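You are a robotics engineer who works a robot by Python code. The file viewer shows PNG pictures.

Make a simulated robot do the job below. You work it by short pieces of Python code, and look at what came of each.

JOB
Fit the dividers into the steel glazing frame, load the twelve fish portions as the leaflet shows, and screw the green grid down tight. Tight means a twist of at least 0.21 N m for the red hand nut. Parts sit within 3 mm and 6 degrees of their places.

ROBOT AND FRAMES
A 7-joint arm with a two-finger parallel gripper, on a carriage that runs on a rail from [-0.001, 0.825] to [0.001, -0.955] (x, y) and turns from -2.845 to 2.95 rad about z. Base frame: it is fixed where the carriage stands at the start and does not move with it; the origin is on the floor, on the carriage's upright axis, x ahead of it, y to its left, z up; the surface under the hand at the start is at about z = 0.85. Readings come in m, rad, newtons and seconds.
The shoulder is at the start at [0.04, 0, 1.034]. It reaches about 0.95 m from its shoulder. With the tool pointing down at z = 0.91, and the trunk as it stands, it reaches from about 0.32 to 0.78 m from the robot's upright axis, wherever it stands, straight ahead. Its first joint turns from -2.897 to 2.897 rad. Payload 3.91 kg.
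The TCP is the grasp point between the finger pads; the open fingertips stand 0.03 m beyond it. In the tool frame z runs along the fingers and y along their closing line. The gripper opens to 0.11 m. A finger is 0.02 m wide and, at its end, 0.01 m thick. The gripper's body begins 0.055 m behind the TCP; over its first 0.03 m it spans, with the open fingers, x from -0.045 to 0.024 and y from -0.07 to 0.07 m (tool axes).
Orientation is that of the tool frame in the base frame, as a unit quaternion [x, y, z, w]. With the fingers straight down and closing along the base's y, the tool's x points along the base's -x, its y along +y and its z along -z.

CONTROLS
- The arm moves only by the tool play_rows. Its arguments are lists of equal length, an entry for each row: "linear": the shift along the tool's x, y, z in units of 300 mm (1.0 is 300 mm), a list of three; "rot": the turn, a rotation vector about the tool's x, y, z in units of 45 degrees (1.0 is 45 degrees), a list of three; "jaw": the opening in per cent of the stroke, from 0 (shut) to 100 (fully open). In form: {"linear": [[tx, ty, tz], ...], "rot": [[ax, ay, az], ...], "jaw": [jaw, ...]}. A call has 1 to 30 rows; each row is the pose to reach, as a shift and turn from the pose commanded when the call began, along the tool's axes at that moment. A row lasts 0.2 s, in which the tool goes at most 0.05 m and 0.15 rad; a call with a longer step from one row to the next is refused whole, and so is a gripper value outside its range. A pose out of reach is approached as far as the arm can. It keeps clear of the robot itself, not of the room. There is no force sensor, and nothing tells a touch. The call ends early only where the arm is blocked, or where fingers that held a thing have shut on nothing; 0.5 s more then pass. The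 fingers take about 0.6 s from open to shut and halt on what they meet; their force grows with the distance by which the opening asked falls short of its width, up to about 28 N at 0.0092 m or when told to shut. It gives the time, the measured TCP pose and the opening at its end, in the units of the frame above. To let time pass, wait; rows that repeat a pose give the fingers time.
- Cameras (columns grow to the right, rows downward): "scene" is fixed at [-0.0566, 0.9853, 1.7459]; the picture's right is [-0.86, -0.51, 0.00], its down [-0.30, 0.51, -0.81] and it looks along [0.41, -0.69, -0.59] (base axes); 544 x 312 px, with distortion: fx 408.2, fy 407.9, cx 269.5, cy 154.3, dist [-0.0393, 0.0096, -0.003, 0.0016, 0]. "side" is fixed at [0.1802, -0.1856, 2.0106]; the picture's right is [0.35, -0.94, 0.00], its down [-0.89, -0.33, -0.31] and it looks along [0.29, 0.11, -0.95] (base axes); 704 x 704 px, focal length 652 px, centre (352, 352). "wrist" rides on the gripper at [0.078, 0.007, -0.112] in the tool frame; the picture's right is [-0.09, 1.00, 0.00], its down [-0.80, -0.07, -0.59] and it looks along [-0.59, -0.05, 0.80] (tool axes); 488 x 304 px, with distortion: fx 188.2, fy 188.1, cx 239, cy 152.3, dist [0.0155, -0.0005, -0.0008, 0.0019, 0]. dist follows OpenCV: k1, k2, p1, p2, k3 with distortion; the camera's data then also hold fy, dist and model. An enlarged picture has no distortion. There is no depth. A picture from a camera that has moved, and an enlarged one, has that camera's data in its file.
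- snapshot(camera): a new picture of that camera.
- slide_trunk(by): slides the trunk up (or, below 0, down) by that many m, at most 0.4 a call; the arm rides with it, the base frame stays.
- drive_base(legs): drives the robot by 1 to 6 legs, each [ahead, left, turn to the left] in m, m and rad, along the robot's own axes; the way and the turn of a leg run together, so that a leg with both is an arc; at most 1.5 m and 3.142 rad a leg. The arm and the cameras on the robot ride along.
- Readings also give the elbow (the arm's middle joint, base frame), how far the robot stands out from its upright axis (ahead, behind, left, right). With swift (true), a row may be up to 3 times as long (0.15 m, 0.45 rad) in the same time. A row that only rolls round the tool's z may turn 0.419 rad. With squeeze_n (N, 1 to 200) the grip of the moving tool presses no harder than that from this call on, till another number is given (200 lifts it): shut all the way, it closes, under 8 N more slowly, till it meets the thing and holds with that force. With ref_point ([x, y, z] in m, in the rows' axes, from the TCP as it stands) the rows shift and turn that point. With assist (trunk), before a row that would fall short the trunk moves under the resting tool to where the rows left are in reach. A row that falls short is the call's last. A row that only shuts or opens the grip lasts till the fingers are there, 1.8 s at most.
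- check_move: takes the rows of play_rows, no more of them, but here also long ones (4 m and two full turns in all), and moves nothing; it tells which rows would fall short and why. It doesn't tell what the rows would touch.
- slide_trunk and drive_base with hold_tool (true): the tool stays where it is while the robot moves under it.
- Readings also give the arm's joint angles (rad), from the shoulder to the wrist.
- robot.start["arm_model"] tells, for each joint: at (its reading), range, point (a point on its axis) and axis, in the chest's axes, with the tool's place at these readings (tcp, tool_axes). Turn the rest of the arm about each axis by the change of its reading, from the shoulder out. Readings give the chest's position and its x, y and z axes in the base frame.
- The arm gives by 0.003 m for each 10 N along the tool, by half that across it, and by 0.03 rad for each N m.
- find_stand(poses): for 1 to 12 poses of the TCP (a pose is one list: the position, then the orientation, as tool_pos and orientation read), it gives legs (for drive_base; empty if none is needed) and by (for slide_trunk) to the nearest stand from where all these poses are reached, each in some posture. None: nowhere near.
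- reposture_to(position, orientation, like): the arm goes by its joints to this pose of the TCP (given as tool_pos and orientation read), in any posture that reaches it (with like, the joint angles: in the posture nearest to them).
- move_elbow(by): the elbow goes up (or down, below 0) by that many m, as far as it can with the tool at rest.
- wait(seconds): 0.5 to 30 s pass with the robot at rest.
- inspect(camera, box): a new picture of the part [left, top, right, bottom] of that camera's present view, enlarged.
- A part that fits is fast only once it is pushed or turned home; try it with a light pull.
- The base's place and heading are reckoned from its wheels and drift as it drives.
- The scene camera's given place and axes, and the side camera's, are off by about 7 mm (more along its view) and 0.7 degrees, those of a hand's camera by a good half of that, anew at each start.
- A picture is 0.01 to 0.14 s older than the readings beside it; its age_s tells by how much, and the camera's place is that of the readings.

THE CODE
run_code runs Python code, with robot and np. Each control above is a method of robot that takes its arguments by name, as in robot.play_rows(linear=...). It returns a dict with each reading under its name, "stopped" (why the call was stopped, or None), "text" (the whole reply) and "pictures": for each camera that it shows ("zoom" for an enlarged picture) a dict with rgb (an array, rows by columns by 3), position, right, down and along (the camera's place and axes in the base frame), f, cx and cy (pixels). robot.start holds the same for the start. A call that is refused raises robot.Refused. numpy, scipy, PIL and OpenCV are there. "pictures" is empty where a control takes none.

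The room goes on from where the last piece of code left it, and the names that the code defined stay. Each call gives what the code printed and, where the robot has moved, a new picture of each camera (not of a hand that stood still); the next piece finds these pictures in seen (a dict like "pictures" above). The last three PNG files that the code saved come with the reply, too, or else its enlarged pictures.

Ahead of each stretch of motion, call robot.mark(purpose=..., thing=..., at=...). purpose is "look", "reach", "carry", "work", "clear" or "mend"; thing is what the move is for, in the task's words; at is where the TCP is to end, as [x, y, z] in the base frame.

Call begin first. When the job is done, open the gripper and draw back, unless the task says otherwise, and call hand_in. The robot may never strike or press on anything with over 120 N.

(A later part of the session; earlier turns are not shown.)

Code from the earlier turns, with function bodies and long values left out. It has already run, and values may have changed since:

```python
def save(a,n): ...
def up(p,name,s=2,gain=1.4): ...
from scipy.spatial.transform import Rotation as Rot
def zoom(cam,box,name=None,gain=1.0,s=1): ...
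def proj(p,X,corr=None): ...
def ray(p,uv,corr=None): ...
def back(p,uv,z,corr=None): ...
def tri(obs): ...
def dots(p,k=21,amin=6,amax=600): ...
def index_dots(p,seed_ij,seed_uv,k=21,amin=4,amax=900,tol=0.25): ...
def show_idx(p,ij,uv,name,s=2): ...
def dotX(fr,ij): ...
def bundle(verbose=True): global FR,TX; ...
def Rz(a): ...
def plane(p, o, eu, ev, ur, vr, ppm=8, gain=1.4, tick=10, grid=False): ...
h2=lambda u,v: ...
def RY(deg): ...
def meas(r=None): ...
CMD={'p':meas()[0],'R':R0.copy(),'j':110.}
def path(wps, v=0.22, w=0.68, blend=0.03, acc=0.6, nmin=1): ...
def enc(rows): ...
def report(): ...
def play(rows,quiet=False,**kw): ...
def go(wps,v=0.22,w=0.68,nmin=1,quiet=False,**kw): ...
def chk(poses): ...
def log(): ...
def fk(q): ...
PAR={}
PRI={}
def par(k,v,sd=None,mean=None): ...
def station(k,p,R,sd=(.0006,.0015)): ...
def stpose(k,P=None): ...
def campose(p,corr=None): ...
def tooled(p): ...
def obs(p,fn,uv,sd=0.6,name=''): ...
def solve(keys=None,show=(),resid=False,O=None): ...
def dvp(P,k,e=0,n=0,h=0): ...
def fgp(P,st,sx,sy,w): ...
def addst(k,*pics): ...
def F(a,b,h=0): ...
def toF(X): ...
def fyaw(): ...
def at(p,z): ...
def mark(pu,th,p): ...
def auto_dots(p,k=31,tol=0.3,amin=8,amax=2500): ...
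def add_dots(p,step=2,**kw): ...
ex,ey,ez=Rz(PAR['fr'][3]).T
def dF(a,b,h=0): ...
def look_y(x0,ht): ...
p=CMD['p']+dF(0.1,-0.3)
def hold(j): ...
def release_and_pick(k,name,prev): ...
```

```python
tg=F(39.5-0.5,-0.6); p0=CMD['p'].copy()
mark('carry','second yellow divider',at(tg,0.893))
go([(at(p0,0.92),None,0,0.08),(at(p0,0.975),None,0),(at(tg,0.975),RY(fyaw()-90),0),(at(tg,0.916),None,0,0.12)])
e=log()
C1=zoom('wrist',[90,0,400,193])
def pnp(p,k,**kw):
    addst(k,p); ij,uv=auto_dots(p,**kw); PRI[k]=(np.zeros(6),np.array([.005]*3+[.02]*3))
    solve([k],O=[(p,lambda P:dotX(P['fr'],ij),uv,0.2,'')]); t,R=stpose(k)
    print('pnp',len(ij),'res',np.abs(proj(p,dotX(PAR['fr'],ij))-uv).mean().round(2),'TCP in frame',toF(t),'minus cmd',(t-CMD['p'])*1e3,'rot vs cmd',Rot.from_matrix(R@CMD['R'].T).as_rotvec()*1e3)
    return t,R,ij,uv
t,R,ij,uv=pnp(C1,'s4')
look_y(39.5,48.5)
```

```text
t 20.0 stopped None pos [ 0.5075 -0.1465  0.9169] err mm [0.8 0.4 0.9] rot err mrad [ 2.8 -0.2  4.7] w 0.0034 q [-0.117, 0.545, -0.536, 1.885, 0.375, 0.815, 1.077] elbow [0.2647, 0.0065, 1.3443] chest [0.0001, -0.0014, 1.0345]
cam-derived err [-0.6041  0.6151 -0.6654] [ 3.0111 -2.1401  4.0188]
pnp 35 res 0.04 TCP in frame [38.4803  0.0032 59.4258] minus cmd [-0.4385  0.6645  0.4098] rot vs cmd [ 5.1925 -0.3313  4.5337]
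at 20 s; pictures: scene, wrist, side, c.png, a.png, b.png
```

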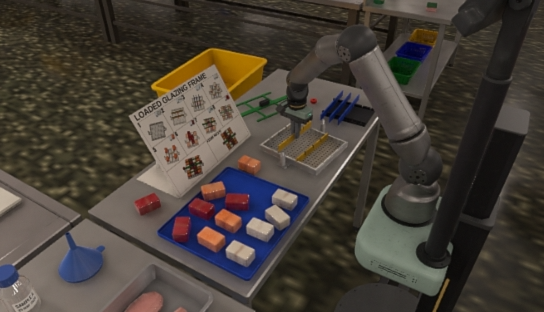

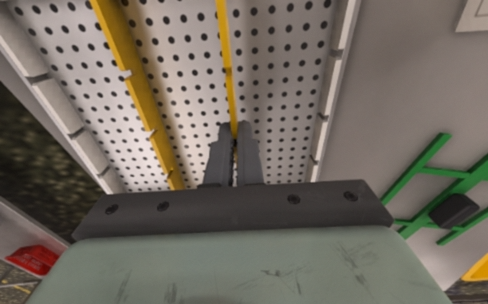

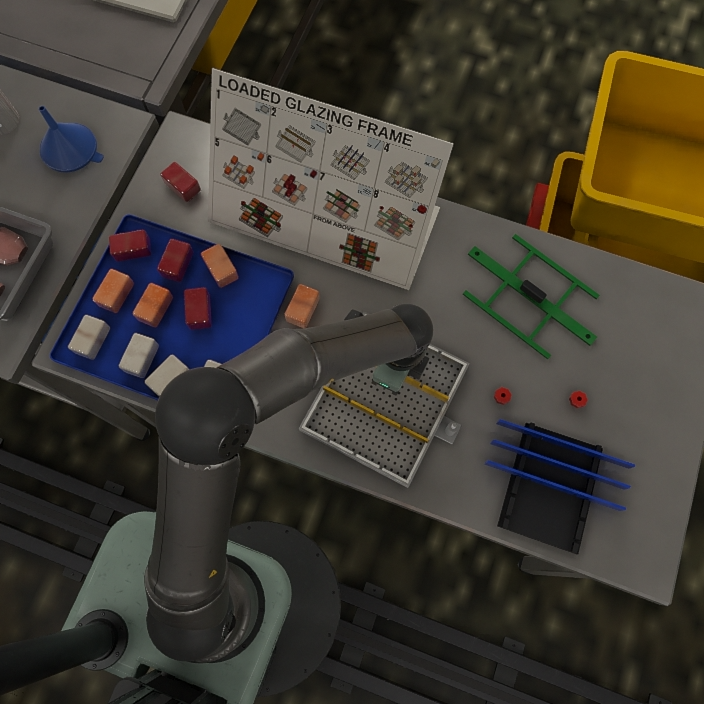

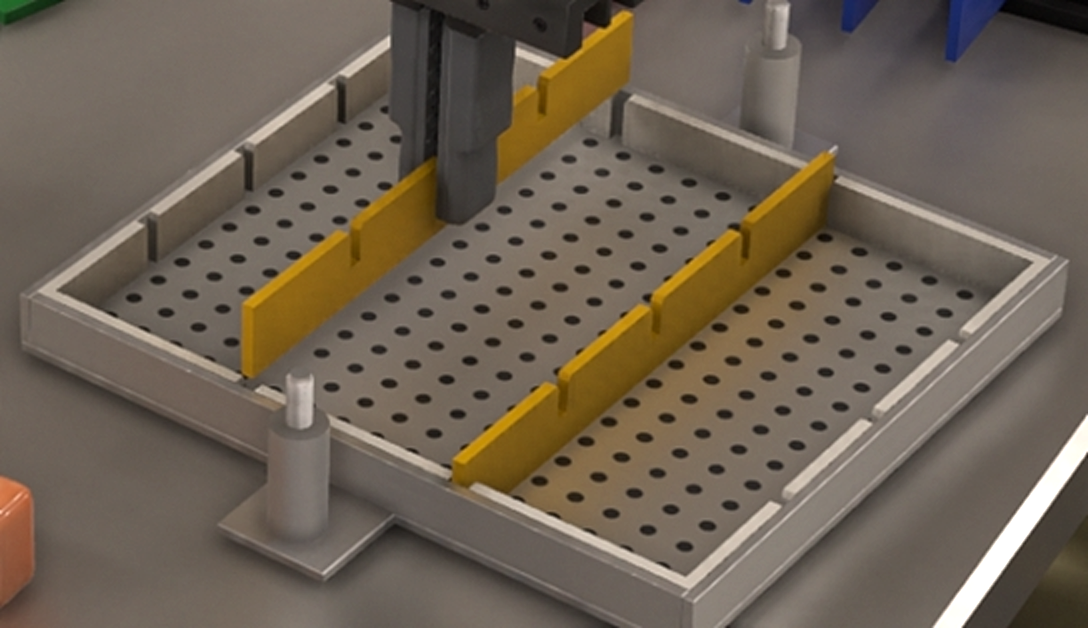

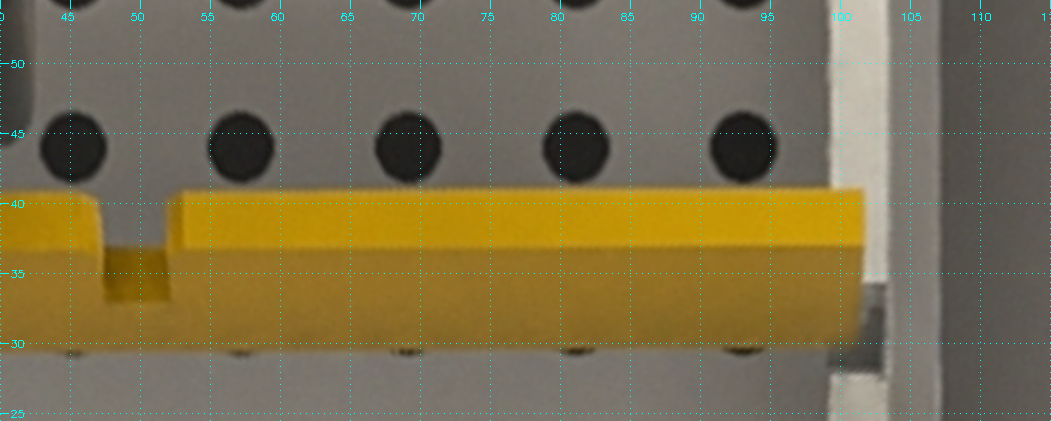

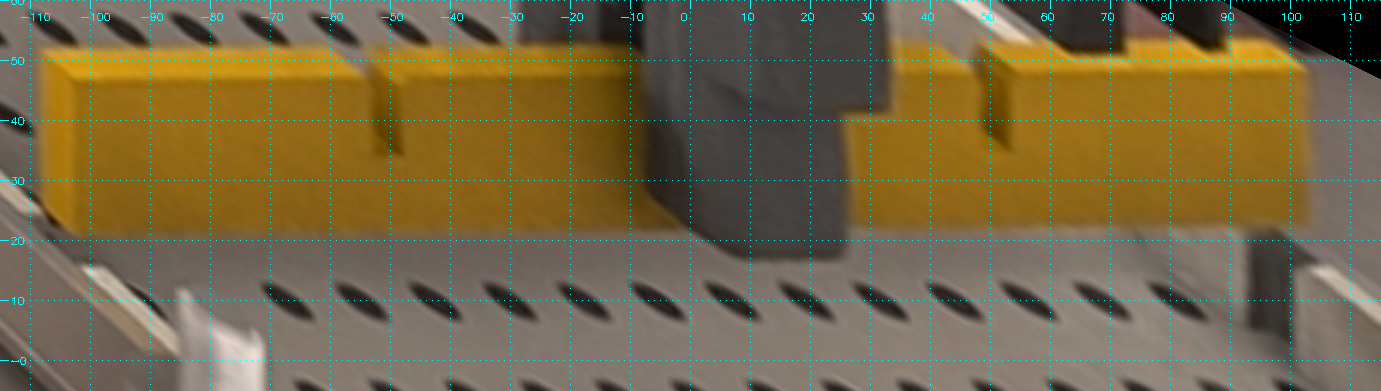

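```python
def drot(rv): return Rot.from_rotvec(Rz(PAR['fr'][3])@np.array(rv)*1e-3).as_matrix()@CMD['R']
p=CMD['p']+dF(0.95,-1.5)
go([(at(p,0.9125),drot([0,0,-4.5]),0,0.015)])
e=log()
t,R,ij,uv=pnp(zoom('wrist',[90,0,400,193]),'s5')
look_y(39.5,45.3)
```

```text
t 20.7 stopped None pos [ 0.5061 -0.1485  0.9129] err mm [-1.3  0.   0.4] rot err mrad [ 4.1 -1.7 -2.1] w 0.0034 q [-0.11, 0.552, -0.534, 1.883, 0.382, 0.81, 1.077] elbow [0.266, 0.0075, 1.3391] chest [0.0001, -0.0015, 1.0345]
cam-derived err [-1.0051  0.8074 -0.1781] [ 3.5758 -0.3248  1.368 ]
pnp 27 res 0.04 TCP in frame [39.2744 -2.1637 55.8904] minus cmd [-0.6782  0.023   0.3744] rot vs cmd [ 5.5662 -1.7209  0.2721]
at 21 s; pictures: scene, wrist, side, c.png, a.png, b.png
```

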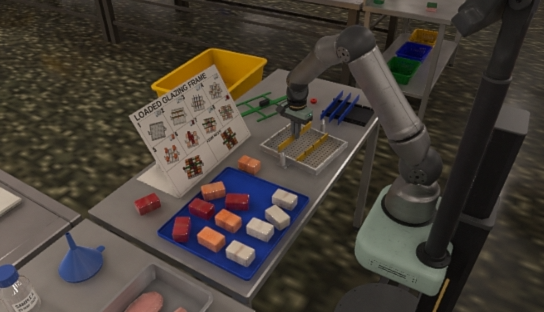

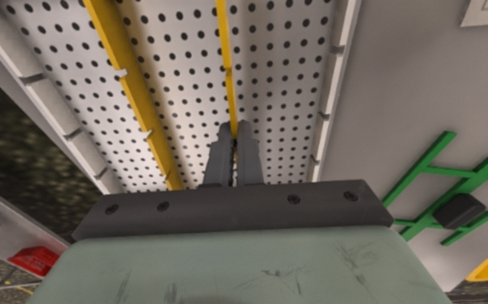

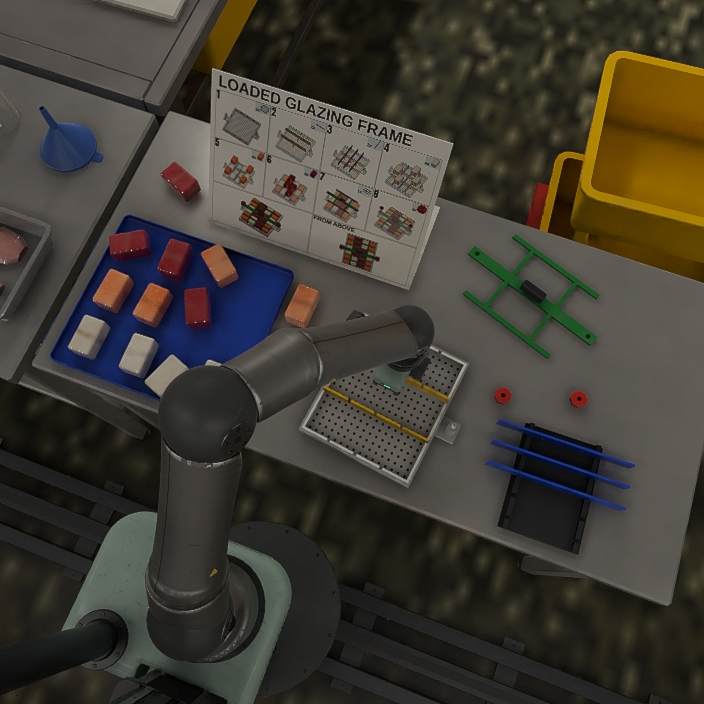

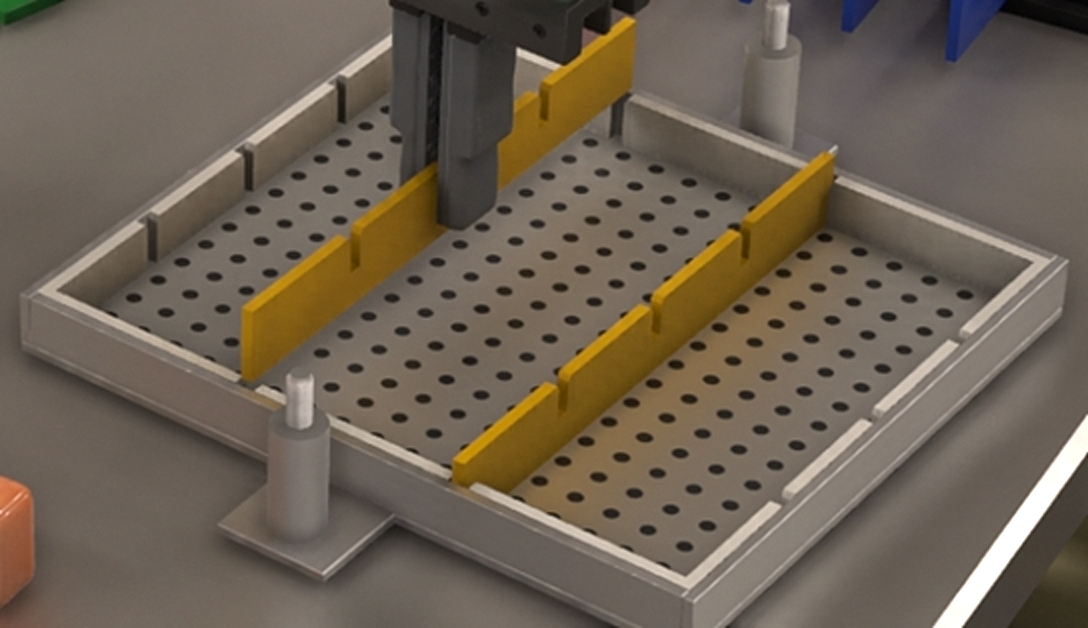

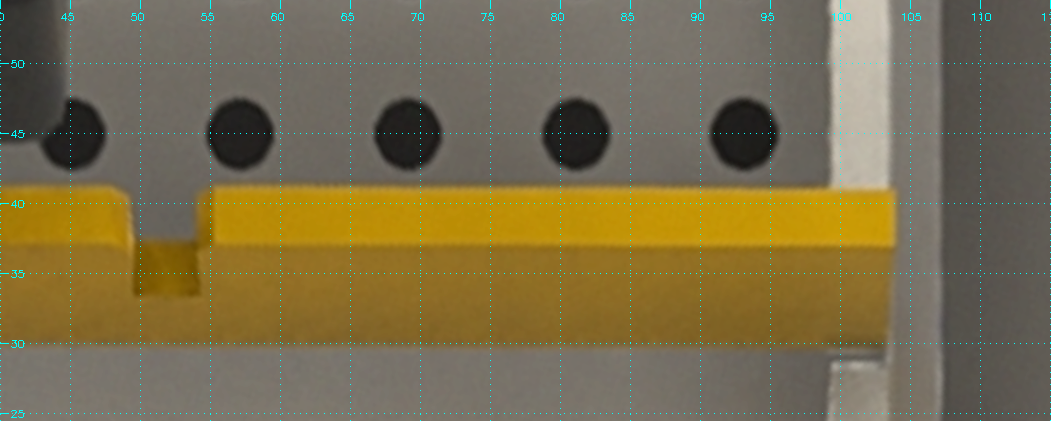

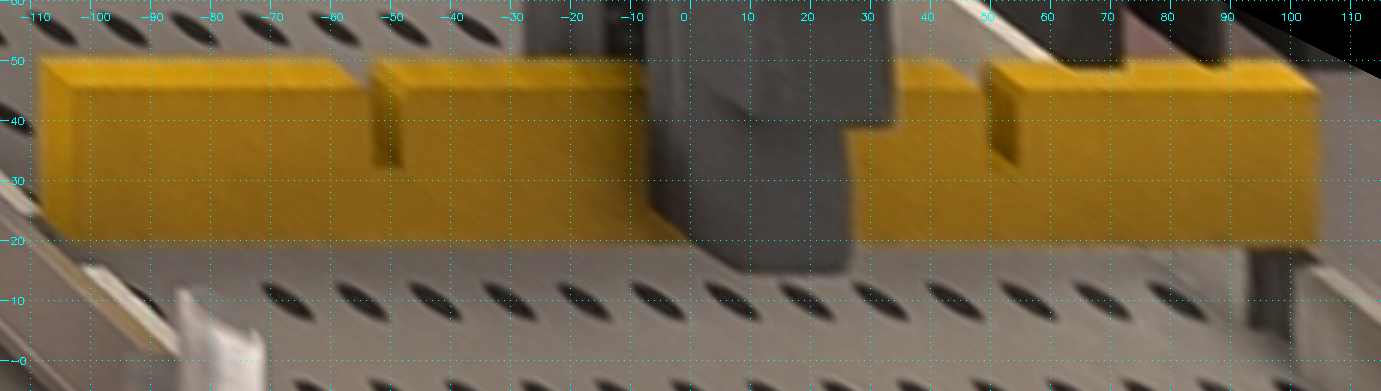

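```python
p=CMD['p']+dF(0.2,0.55); Rn=drot([0,0,3])
play([(at(p,z),Rn,0) for z in (0.912,0.911,0.909,0.906)])
e=log()
t,R,ij,uv=pnp(zoom('wrist',[90,0,400,193]),'s6')
look_y(39.5,38.8)
```

```text
t 21.8 stopped None pos [ 0.5074 -0.1492  0.9063] err mm [-0.3 -1.2  0.3] rot err mrad [ 4.1 -1.7 -2.3] w 0.0034 q [-0.106, 0.564, -0.527, 1.883, 0.391, 0.798, 1.07] elbow [0.2681, 0.0057, 1.3374] chest [0.0001, -0.0014, 1.0345]
cam-derived err [0.2392 1.3869 0.5549] [ 5.4215 -1.9092 -1.1826]
pnp 32 res 0.03 TCP in frame [40.0281 -1.6017 49.5226] minus cmd [-0.1275 -0.0357  0.5066] rot vs cmd [ 5.4144  0.6883 -1.8245]
at 22 s; pictures: scene, wrist, side, c.png, a.png, b.png
```

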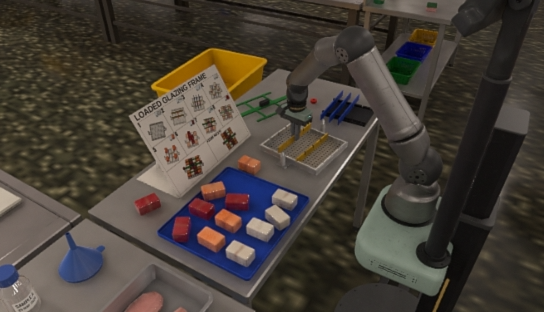

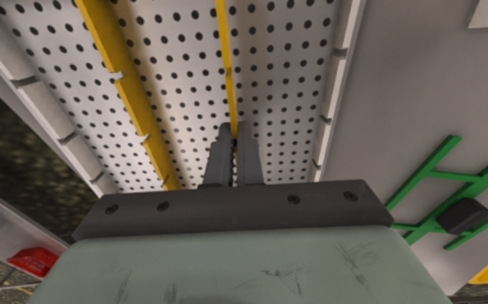

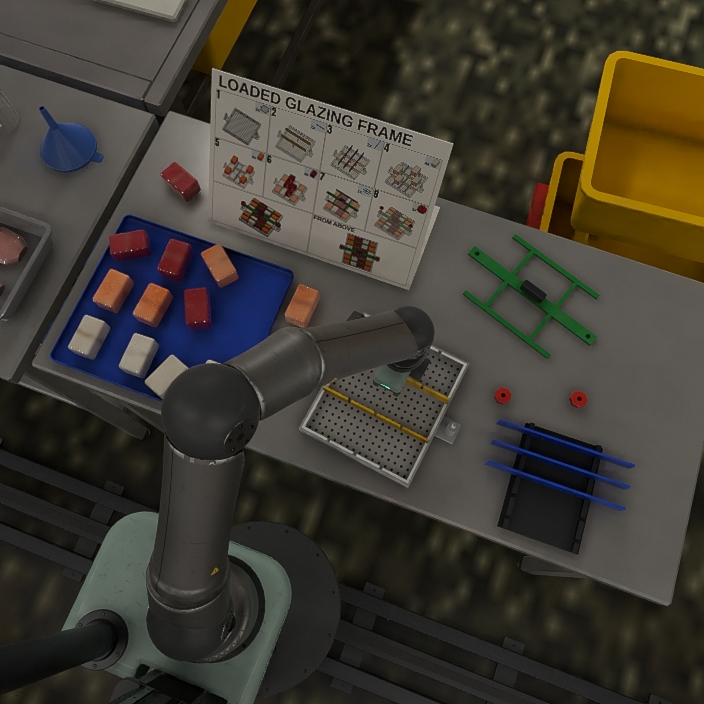

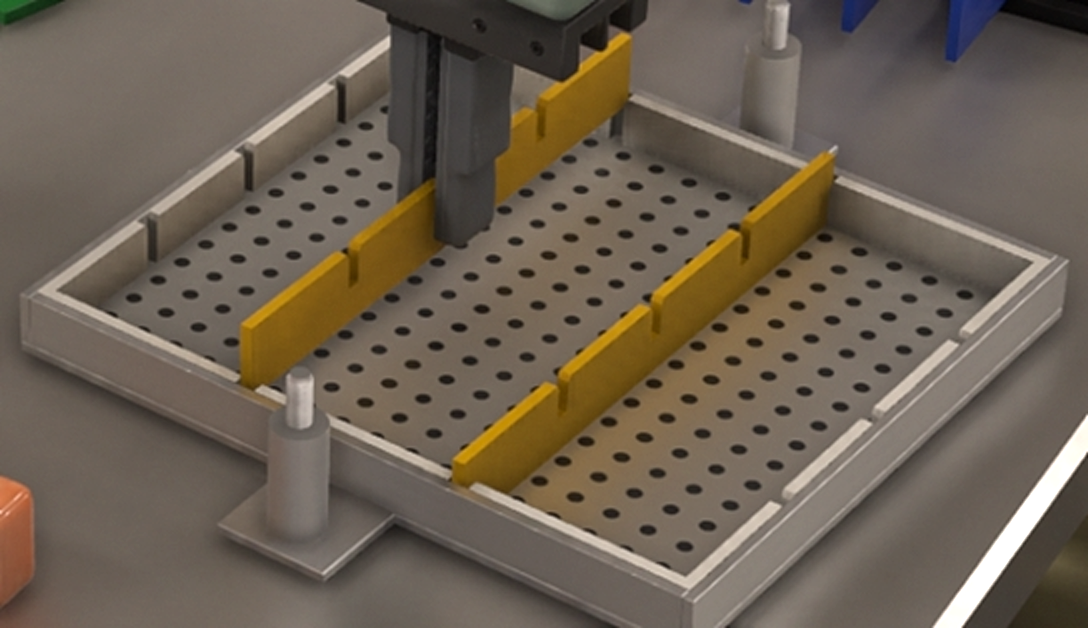

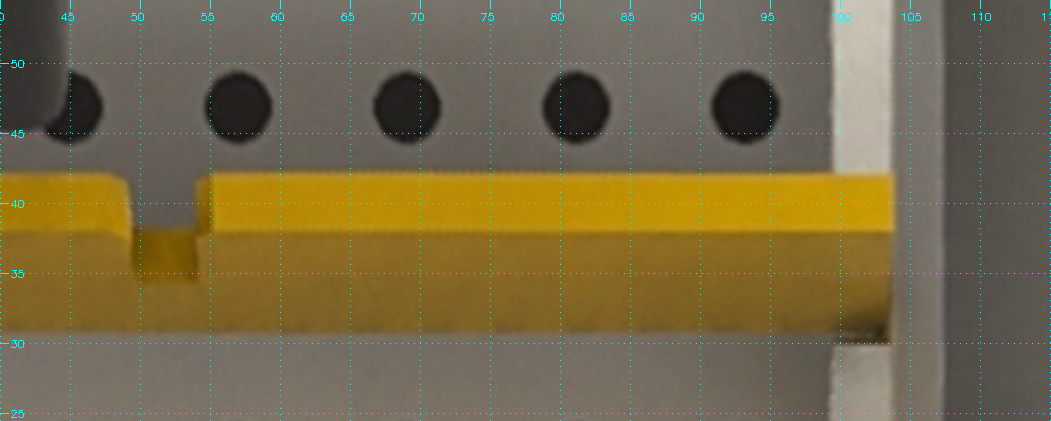

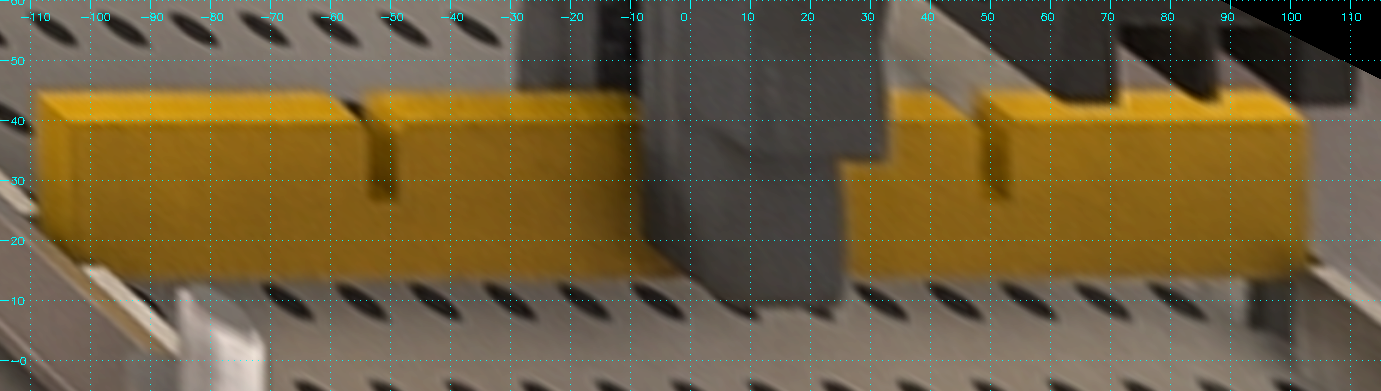

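```python
p=CMD['p']+dF(-0.3,0.7)
go([(at(p,0.8913),None,0,0.03)])
e=log()
t,R,ij,uv=pnp(zoom('wrist',[90,0,400,193]),'s7')
look_y(39.5,26)
```

```text
t 23.2 stopped None pos [ 0.5078 -0.1477  0.893 ] err mm [ 0.3 -0.4  1.7] rot err mrad [ 5.5 -3.2 -2.3] w 0.0034 q [-0.094, 0.586, -0.513, 1.892, 0.408, 0.768, 1.056] elbow [0.2787, 0.0047, 1.3331] chest [-0.0, -0.0014, 1.0346]
cam-derived err [-0.3405  0.4916  2.1131] [ 5.759  -2.8752 -1.1373]
pnp 32 res 0.03 TCP in frame [39.687  -1.2212 36.171 ] minus cmd [-0.209  -0.3474  1.855 ] rot vs cmd [ 6.7556 -1.1745 -1.9216]
at 23 s; pictures: scene, wrist, side, c.png, a.png, b.png
```

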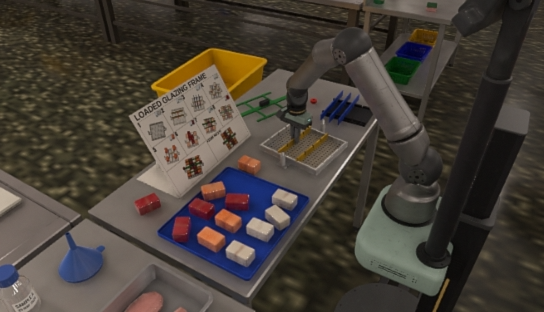

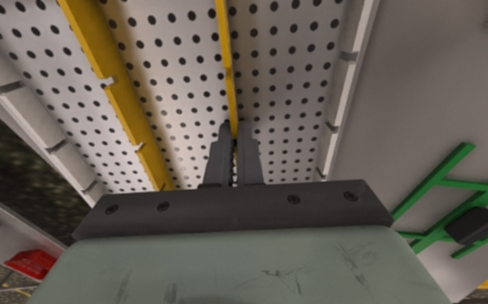

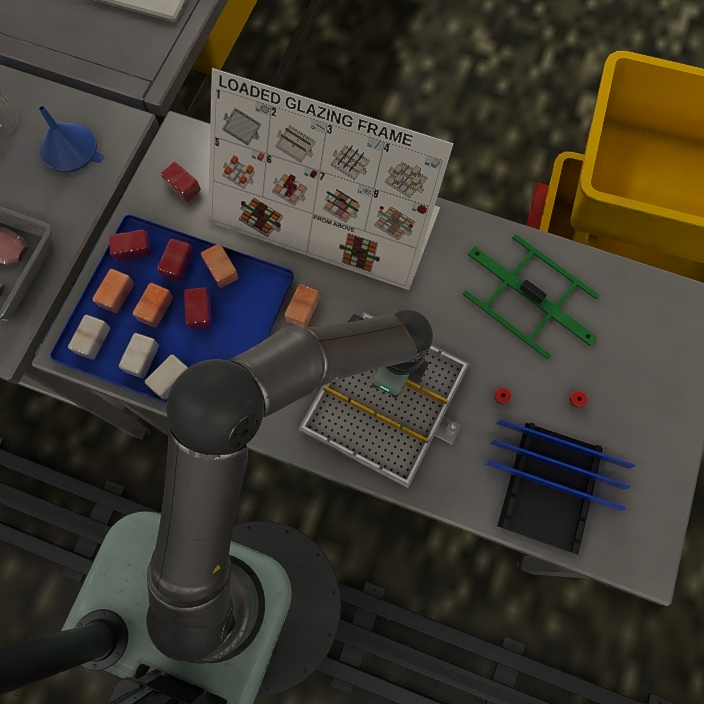

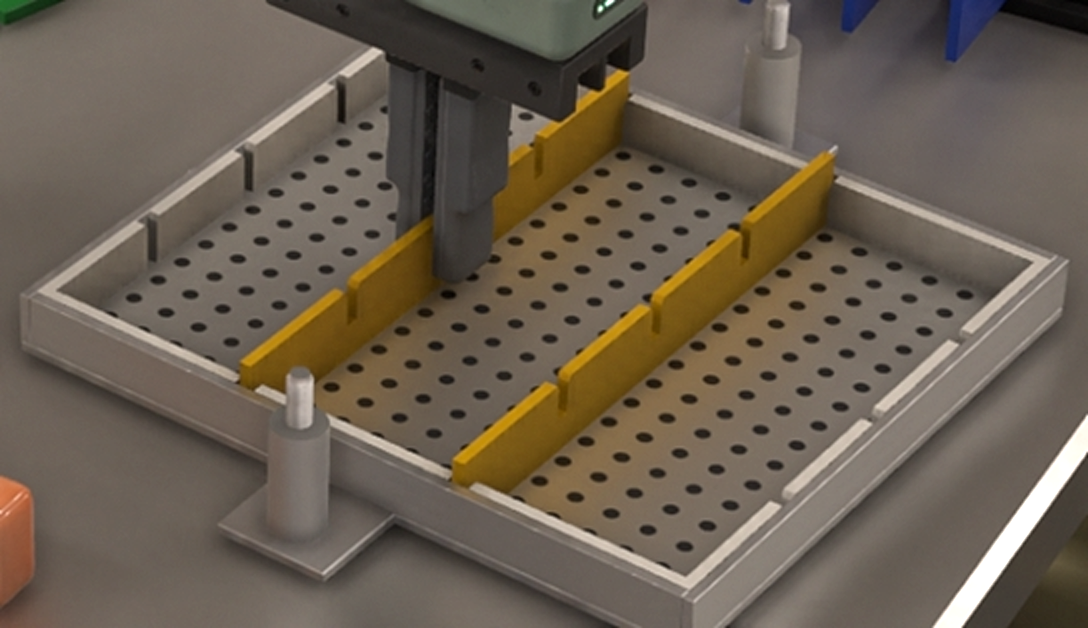

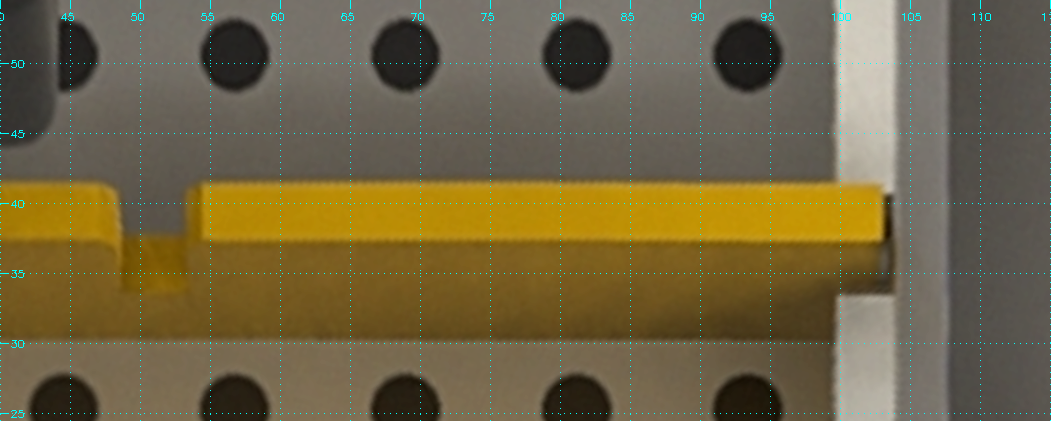

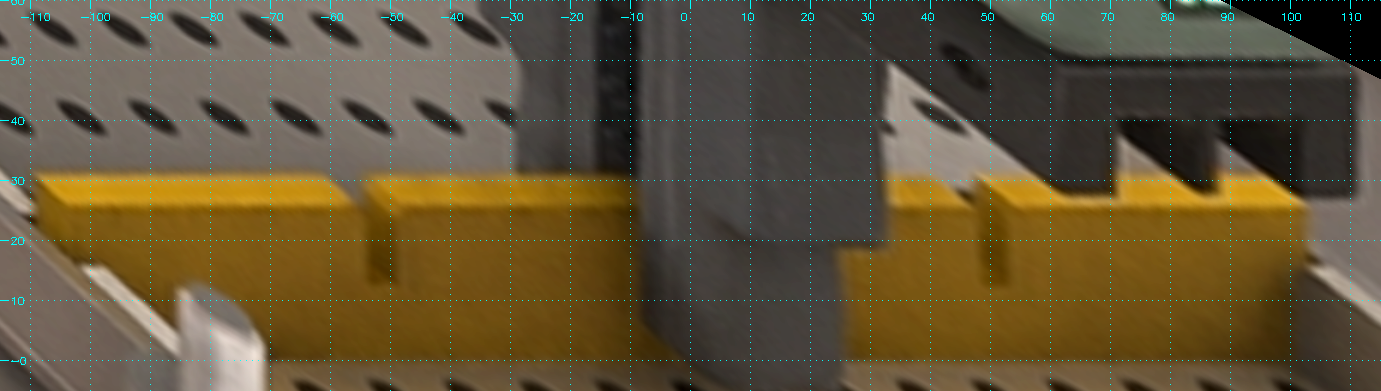

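```python
print(PAR['b1'],PAR['b2'],PAR['b3'])
E1,E2,E4=release_and_pick('b1','first blue divider','second yellow divider')
save(plane(zoom('side',[290,305,475,490]),F(0,0,26),-ey,ex,(-115,115),(60,-60),6,tick=10,grid=True),'c.png')
```

```text
[ 0.4202 -0.4643  1.5875] [ 0.4579 -0.4637  1.5913] [ 0.4958 -0.463   1.5914]
t 28.1 stopped None pos [ 0.4214 -0.4646  0.894 ] err mm [ 1.2 -0.3 -1. ] rot err mrad [ 2.8  0.  -4. ] w 0.0032 q [0.572, 0.817, -0.492, 1.447, 0.426, 0.988, 0.387] elbow [0.2815, -0.1776, 1.2716] chest [0.0001, -0.0014, 1.0345]
cam-derived err [ 1.7209 -0.1272  0.0714] [ 2.9876  0.7247 -3.5261]
at 28 s; pictures: scene, wrist, side, a.png, b.png, c.png
```

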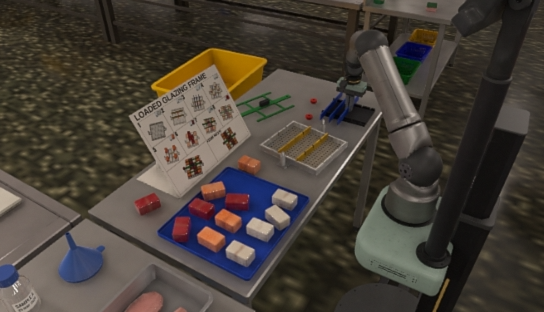

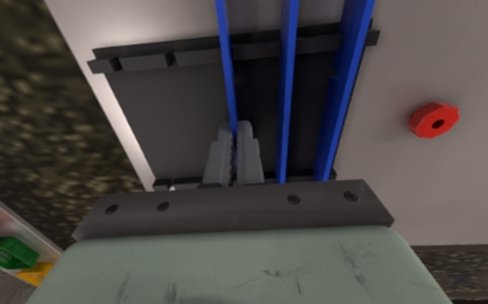

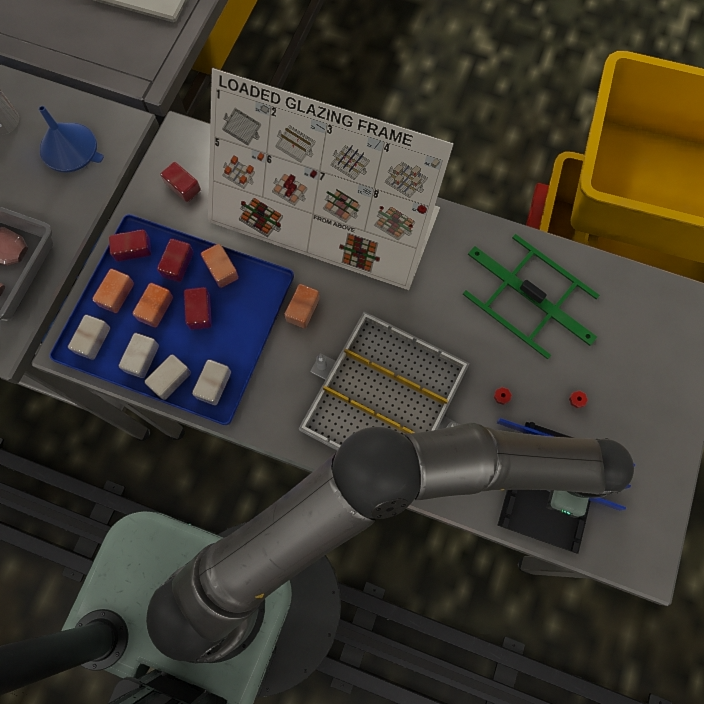

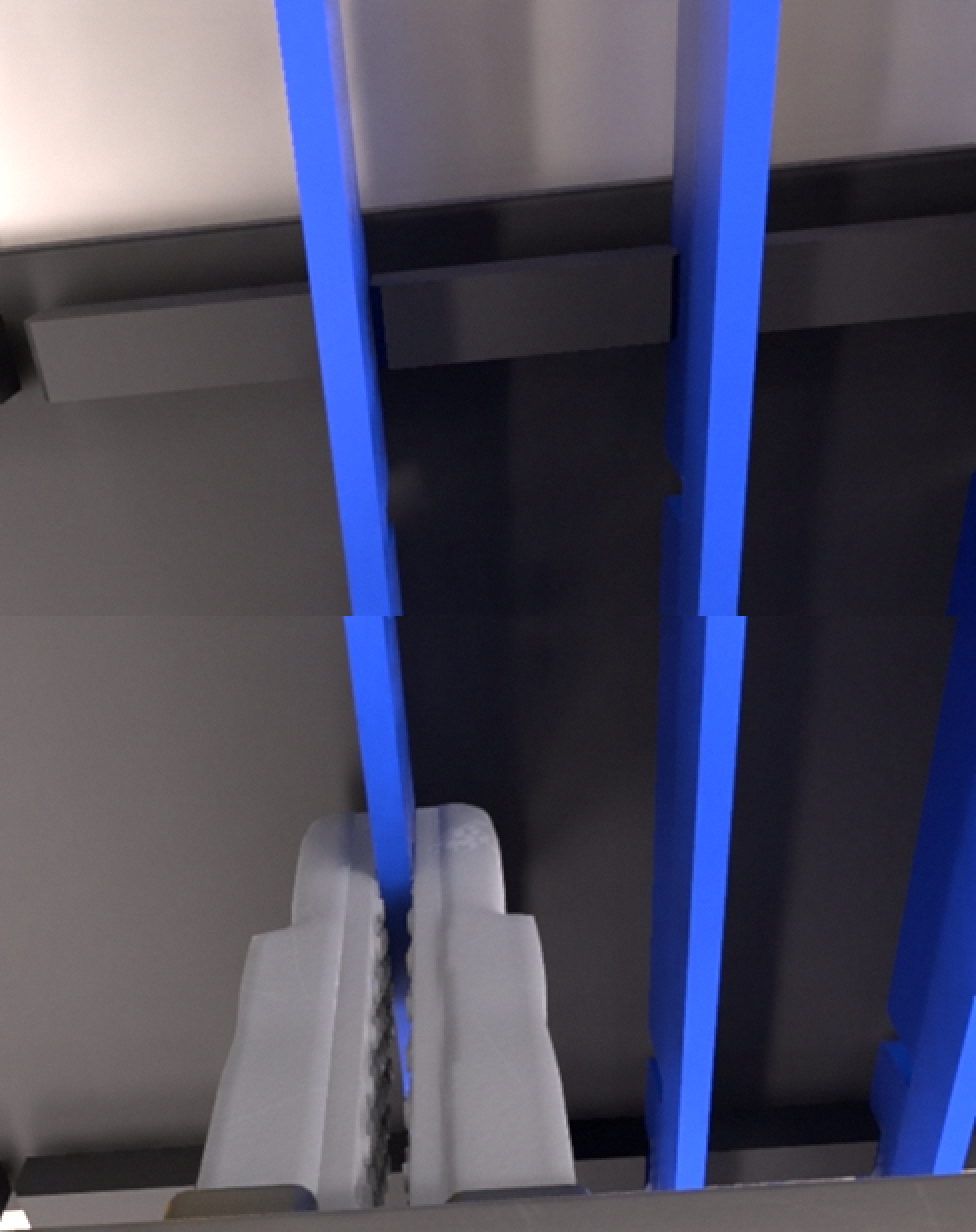

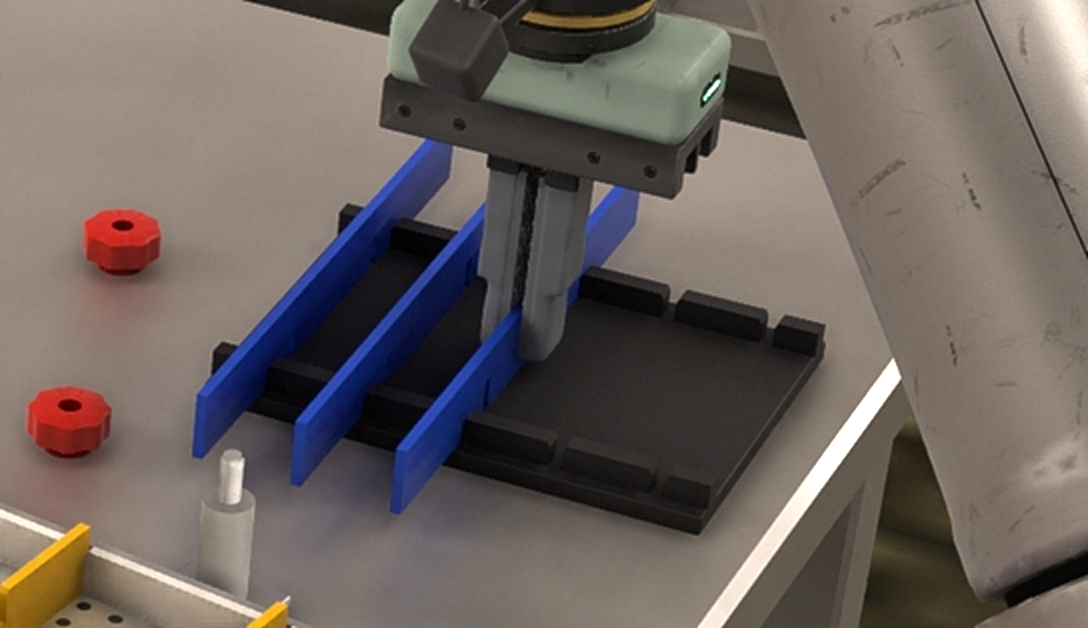

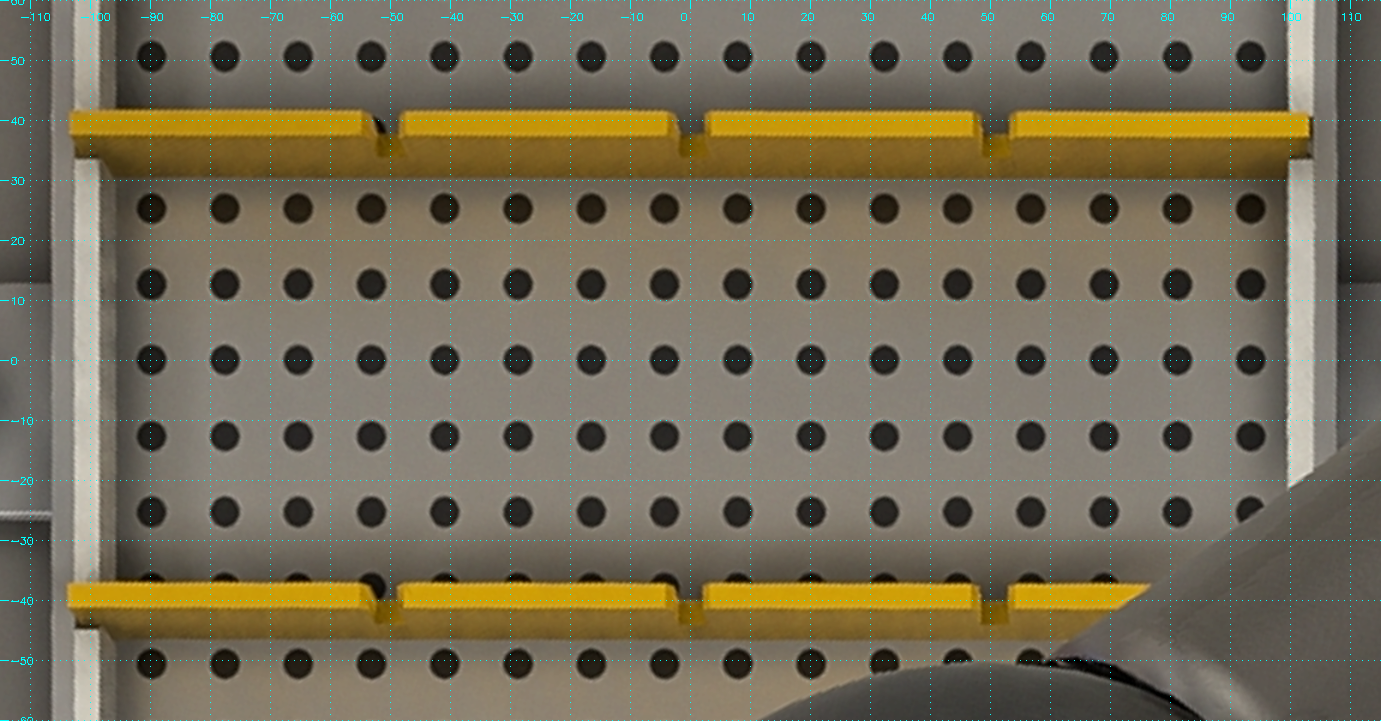

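```python
def look_b(y0,ht):
    Cs=[zoom('side',b) for b in ([320,305,437,422],[370,320,487,437],[310,380,427,497])]
    C4=zoom('scene',[258,117,349,170],'c.png',1.5,2)
    a=[plane(Cs,F(0,0,ht),ex,ey,r,(y0+14,y0-14),12,gain=1.7,tick=5,grid=True) for r in ((-130,-20),(20,130))]
    save(np.vstack(a),'a.png')
    a=[plane(C4,F(0,y0+2,0),ex,ez,r,(ht+10,ht-40),10,gain=2,tick=5,grid=True) for r in ((130,0),(0,-130))]
    save(np.vstack(a),'b.png')
def carry_b(y0,name,dx=0):
    tg=F(dx,y0); p0=CMD['p'].copy()
    mark('carry',name,at(tg,0.893))
    go([(at(p0,0.92),None,0,0.08),(at(p0,0.975),None,0),(at(tg,0.975),RY(fyaw()),0),(at(tg,0.935),None,0,0.12),(at(tg,0.923),None,0,0.04)])
    log()
carry_b(-50.9,'first blue divider')
t,R,ij,uv=pnp(zoom('wrist',[90,0,400,193]),'s8')
look_b(-50.9,toF(t)[2]-10.2)
```

```text
t 32.5 stopped None pos [ 0.4617 -0.1921  0.9211] err mm [ 0.1 -0.3 -1.9] rot err mrad [ 0.1  2.  -2.2] w 0.0032 q [0.251, 0.431, -0.211, 1.967, 0.127, 0.757, -0.407] elbow [0.224, -0.0534, 1.3651] chest [-0.0, -0.0014, 1.0343]
cam-derived err [-0.3298  1.0358 -1.1692] [2.0722 3.0733 0.7621]
pnp 34 res 0.06 TCP in frame [  0.5397 -49.8899  65.5895] minus cmd [ 0.6641  0.9331 -0.4265] rot vs cmd [ 0.0152  6.3153 -0.4881]
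at 32 s; pictures: scene, wrist, side, c.png, a.png, b.png
```

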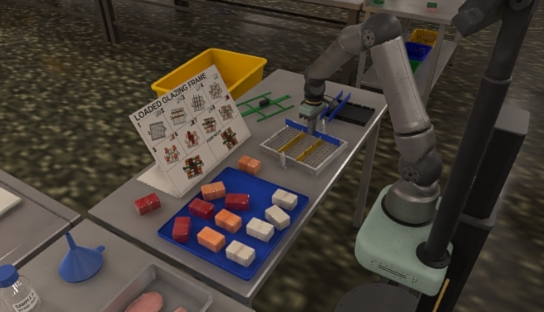

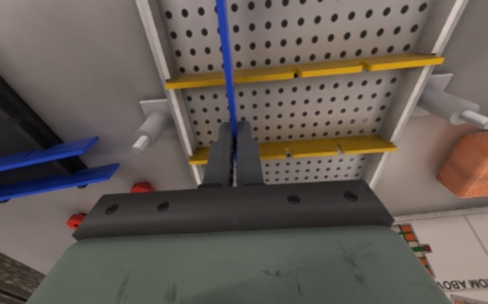

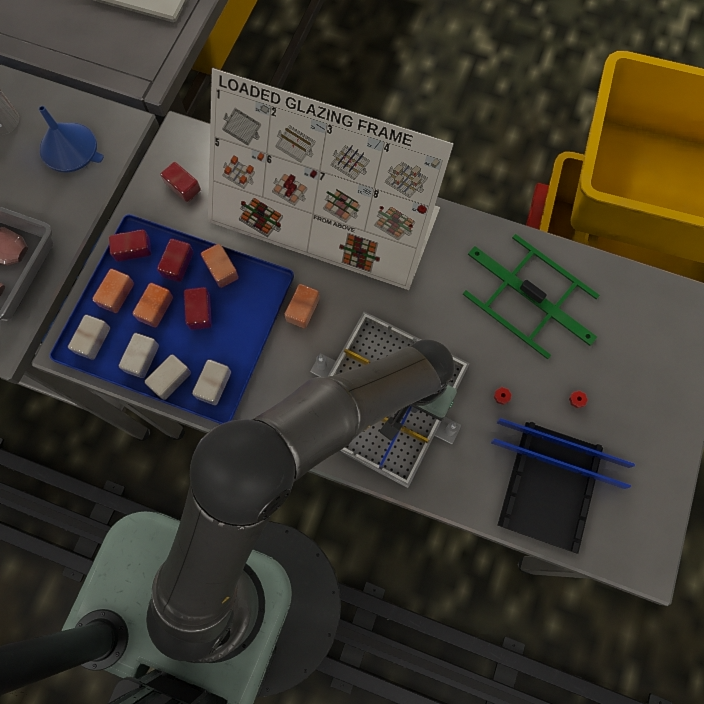

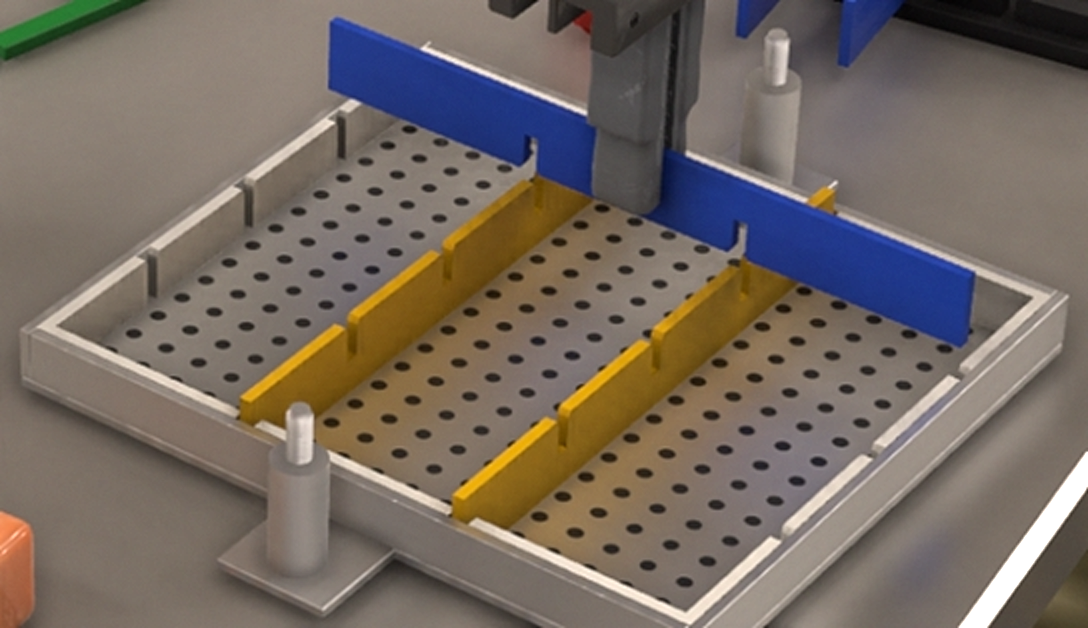

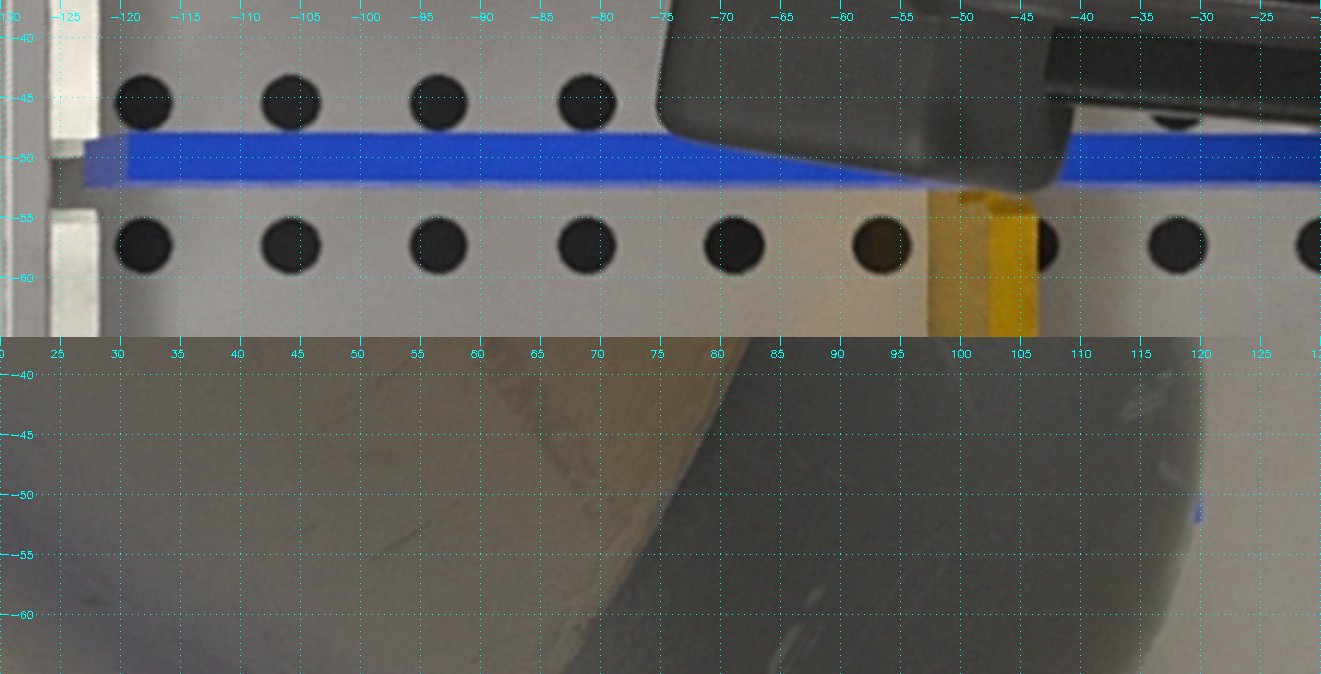

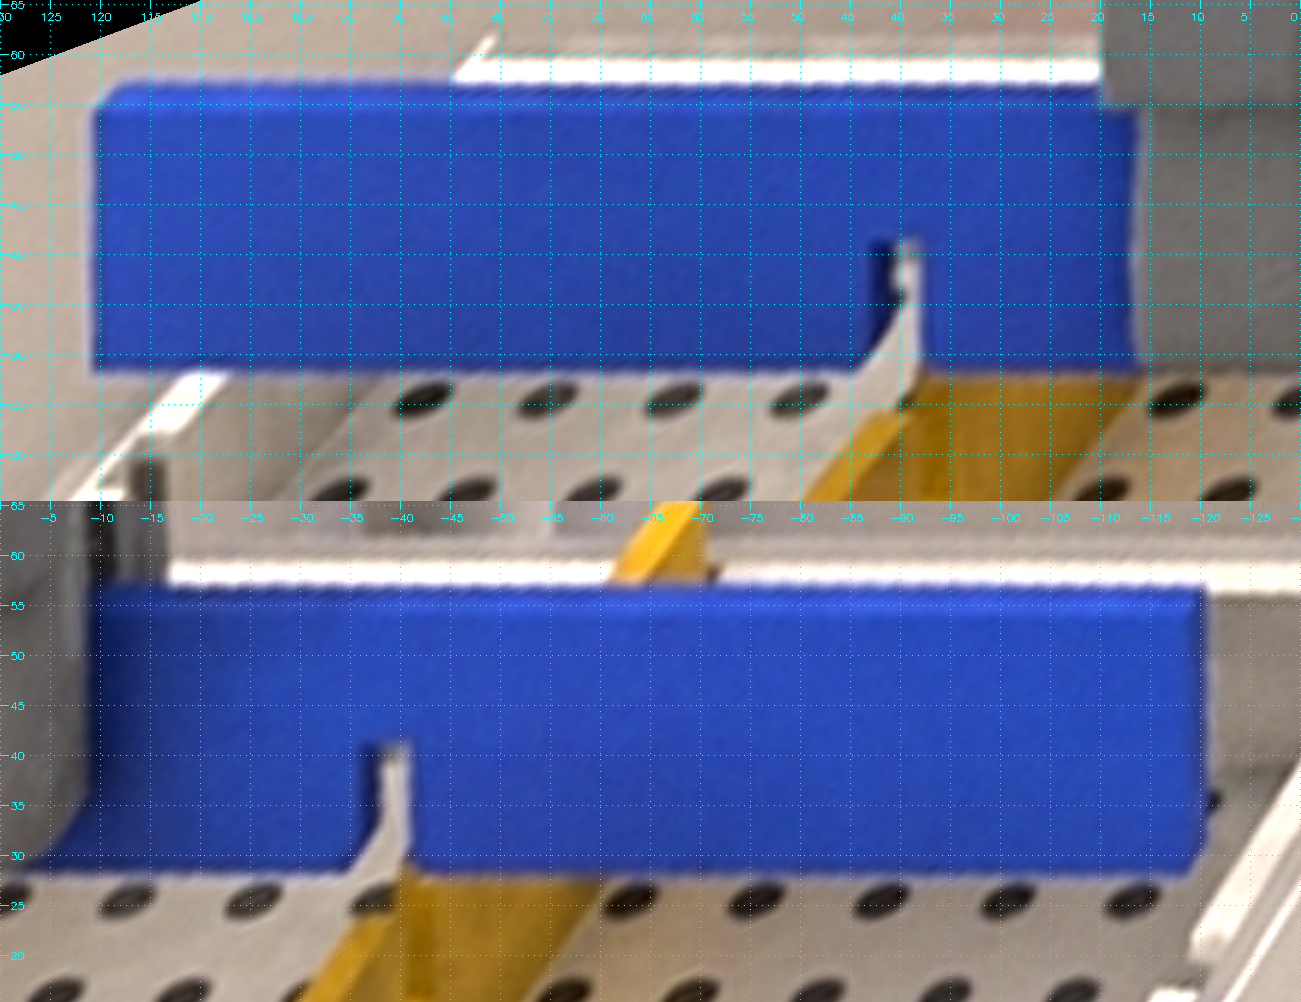

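```python
p=CMD['p']+dF(-0.3,-0.6)
play([(at(p,z),CMD['R'],0) for z in (0.922,0.919,0.9155,0.9135)])
e=log()
t,R,ij,uv=pnp(zoom('wrist',[90,0,400,193]),'s9')
look_b(-50.9,toF(t)[2]-10.5)
```

```text
t 33.6 stopped None pos [ 0.4609 -0.1917  0.9131] err mm [-0.3  0.7 -0.4] rot err mrad [ 0.1  2.  -2.2] w 0.0032 q [0.257, 0.449, -0.208, 1.972, 0.133, 0.735, -0.414] elbow [0.2306, -0.0595, 1.3587] chest [0.0002, -0.0014, 1.0343]
cam-derived err [ 0.0703 -0.3804 -1.5463] [ 0.5353  4.4249 -0.5595]
pnp 38 res 0.05 TCP in frame [  0.3556 -51.2028  56.3978] minus cmd [ 0.6882  0.2112 -0.1182] rot vs cmd [-0.0097  6.5354 -0.7119]
at 34 s; pictures: scene, wrist, side, c.png, a.png, b.png
```

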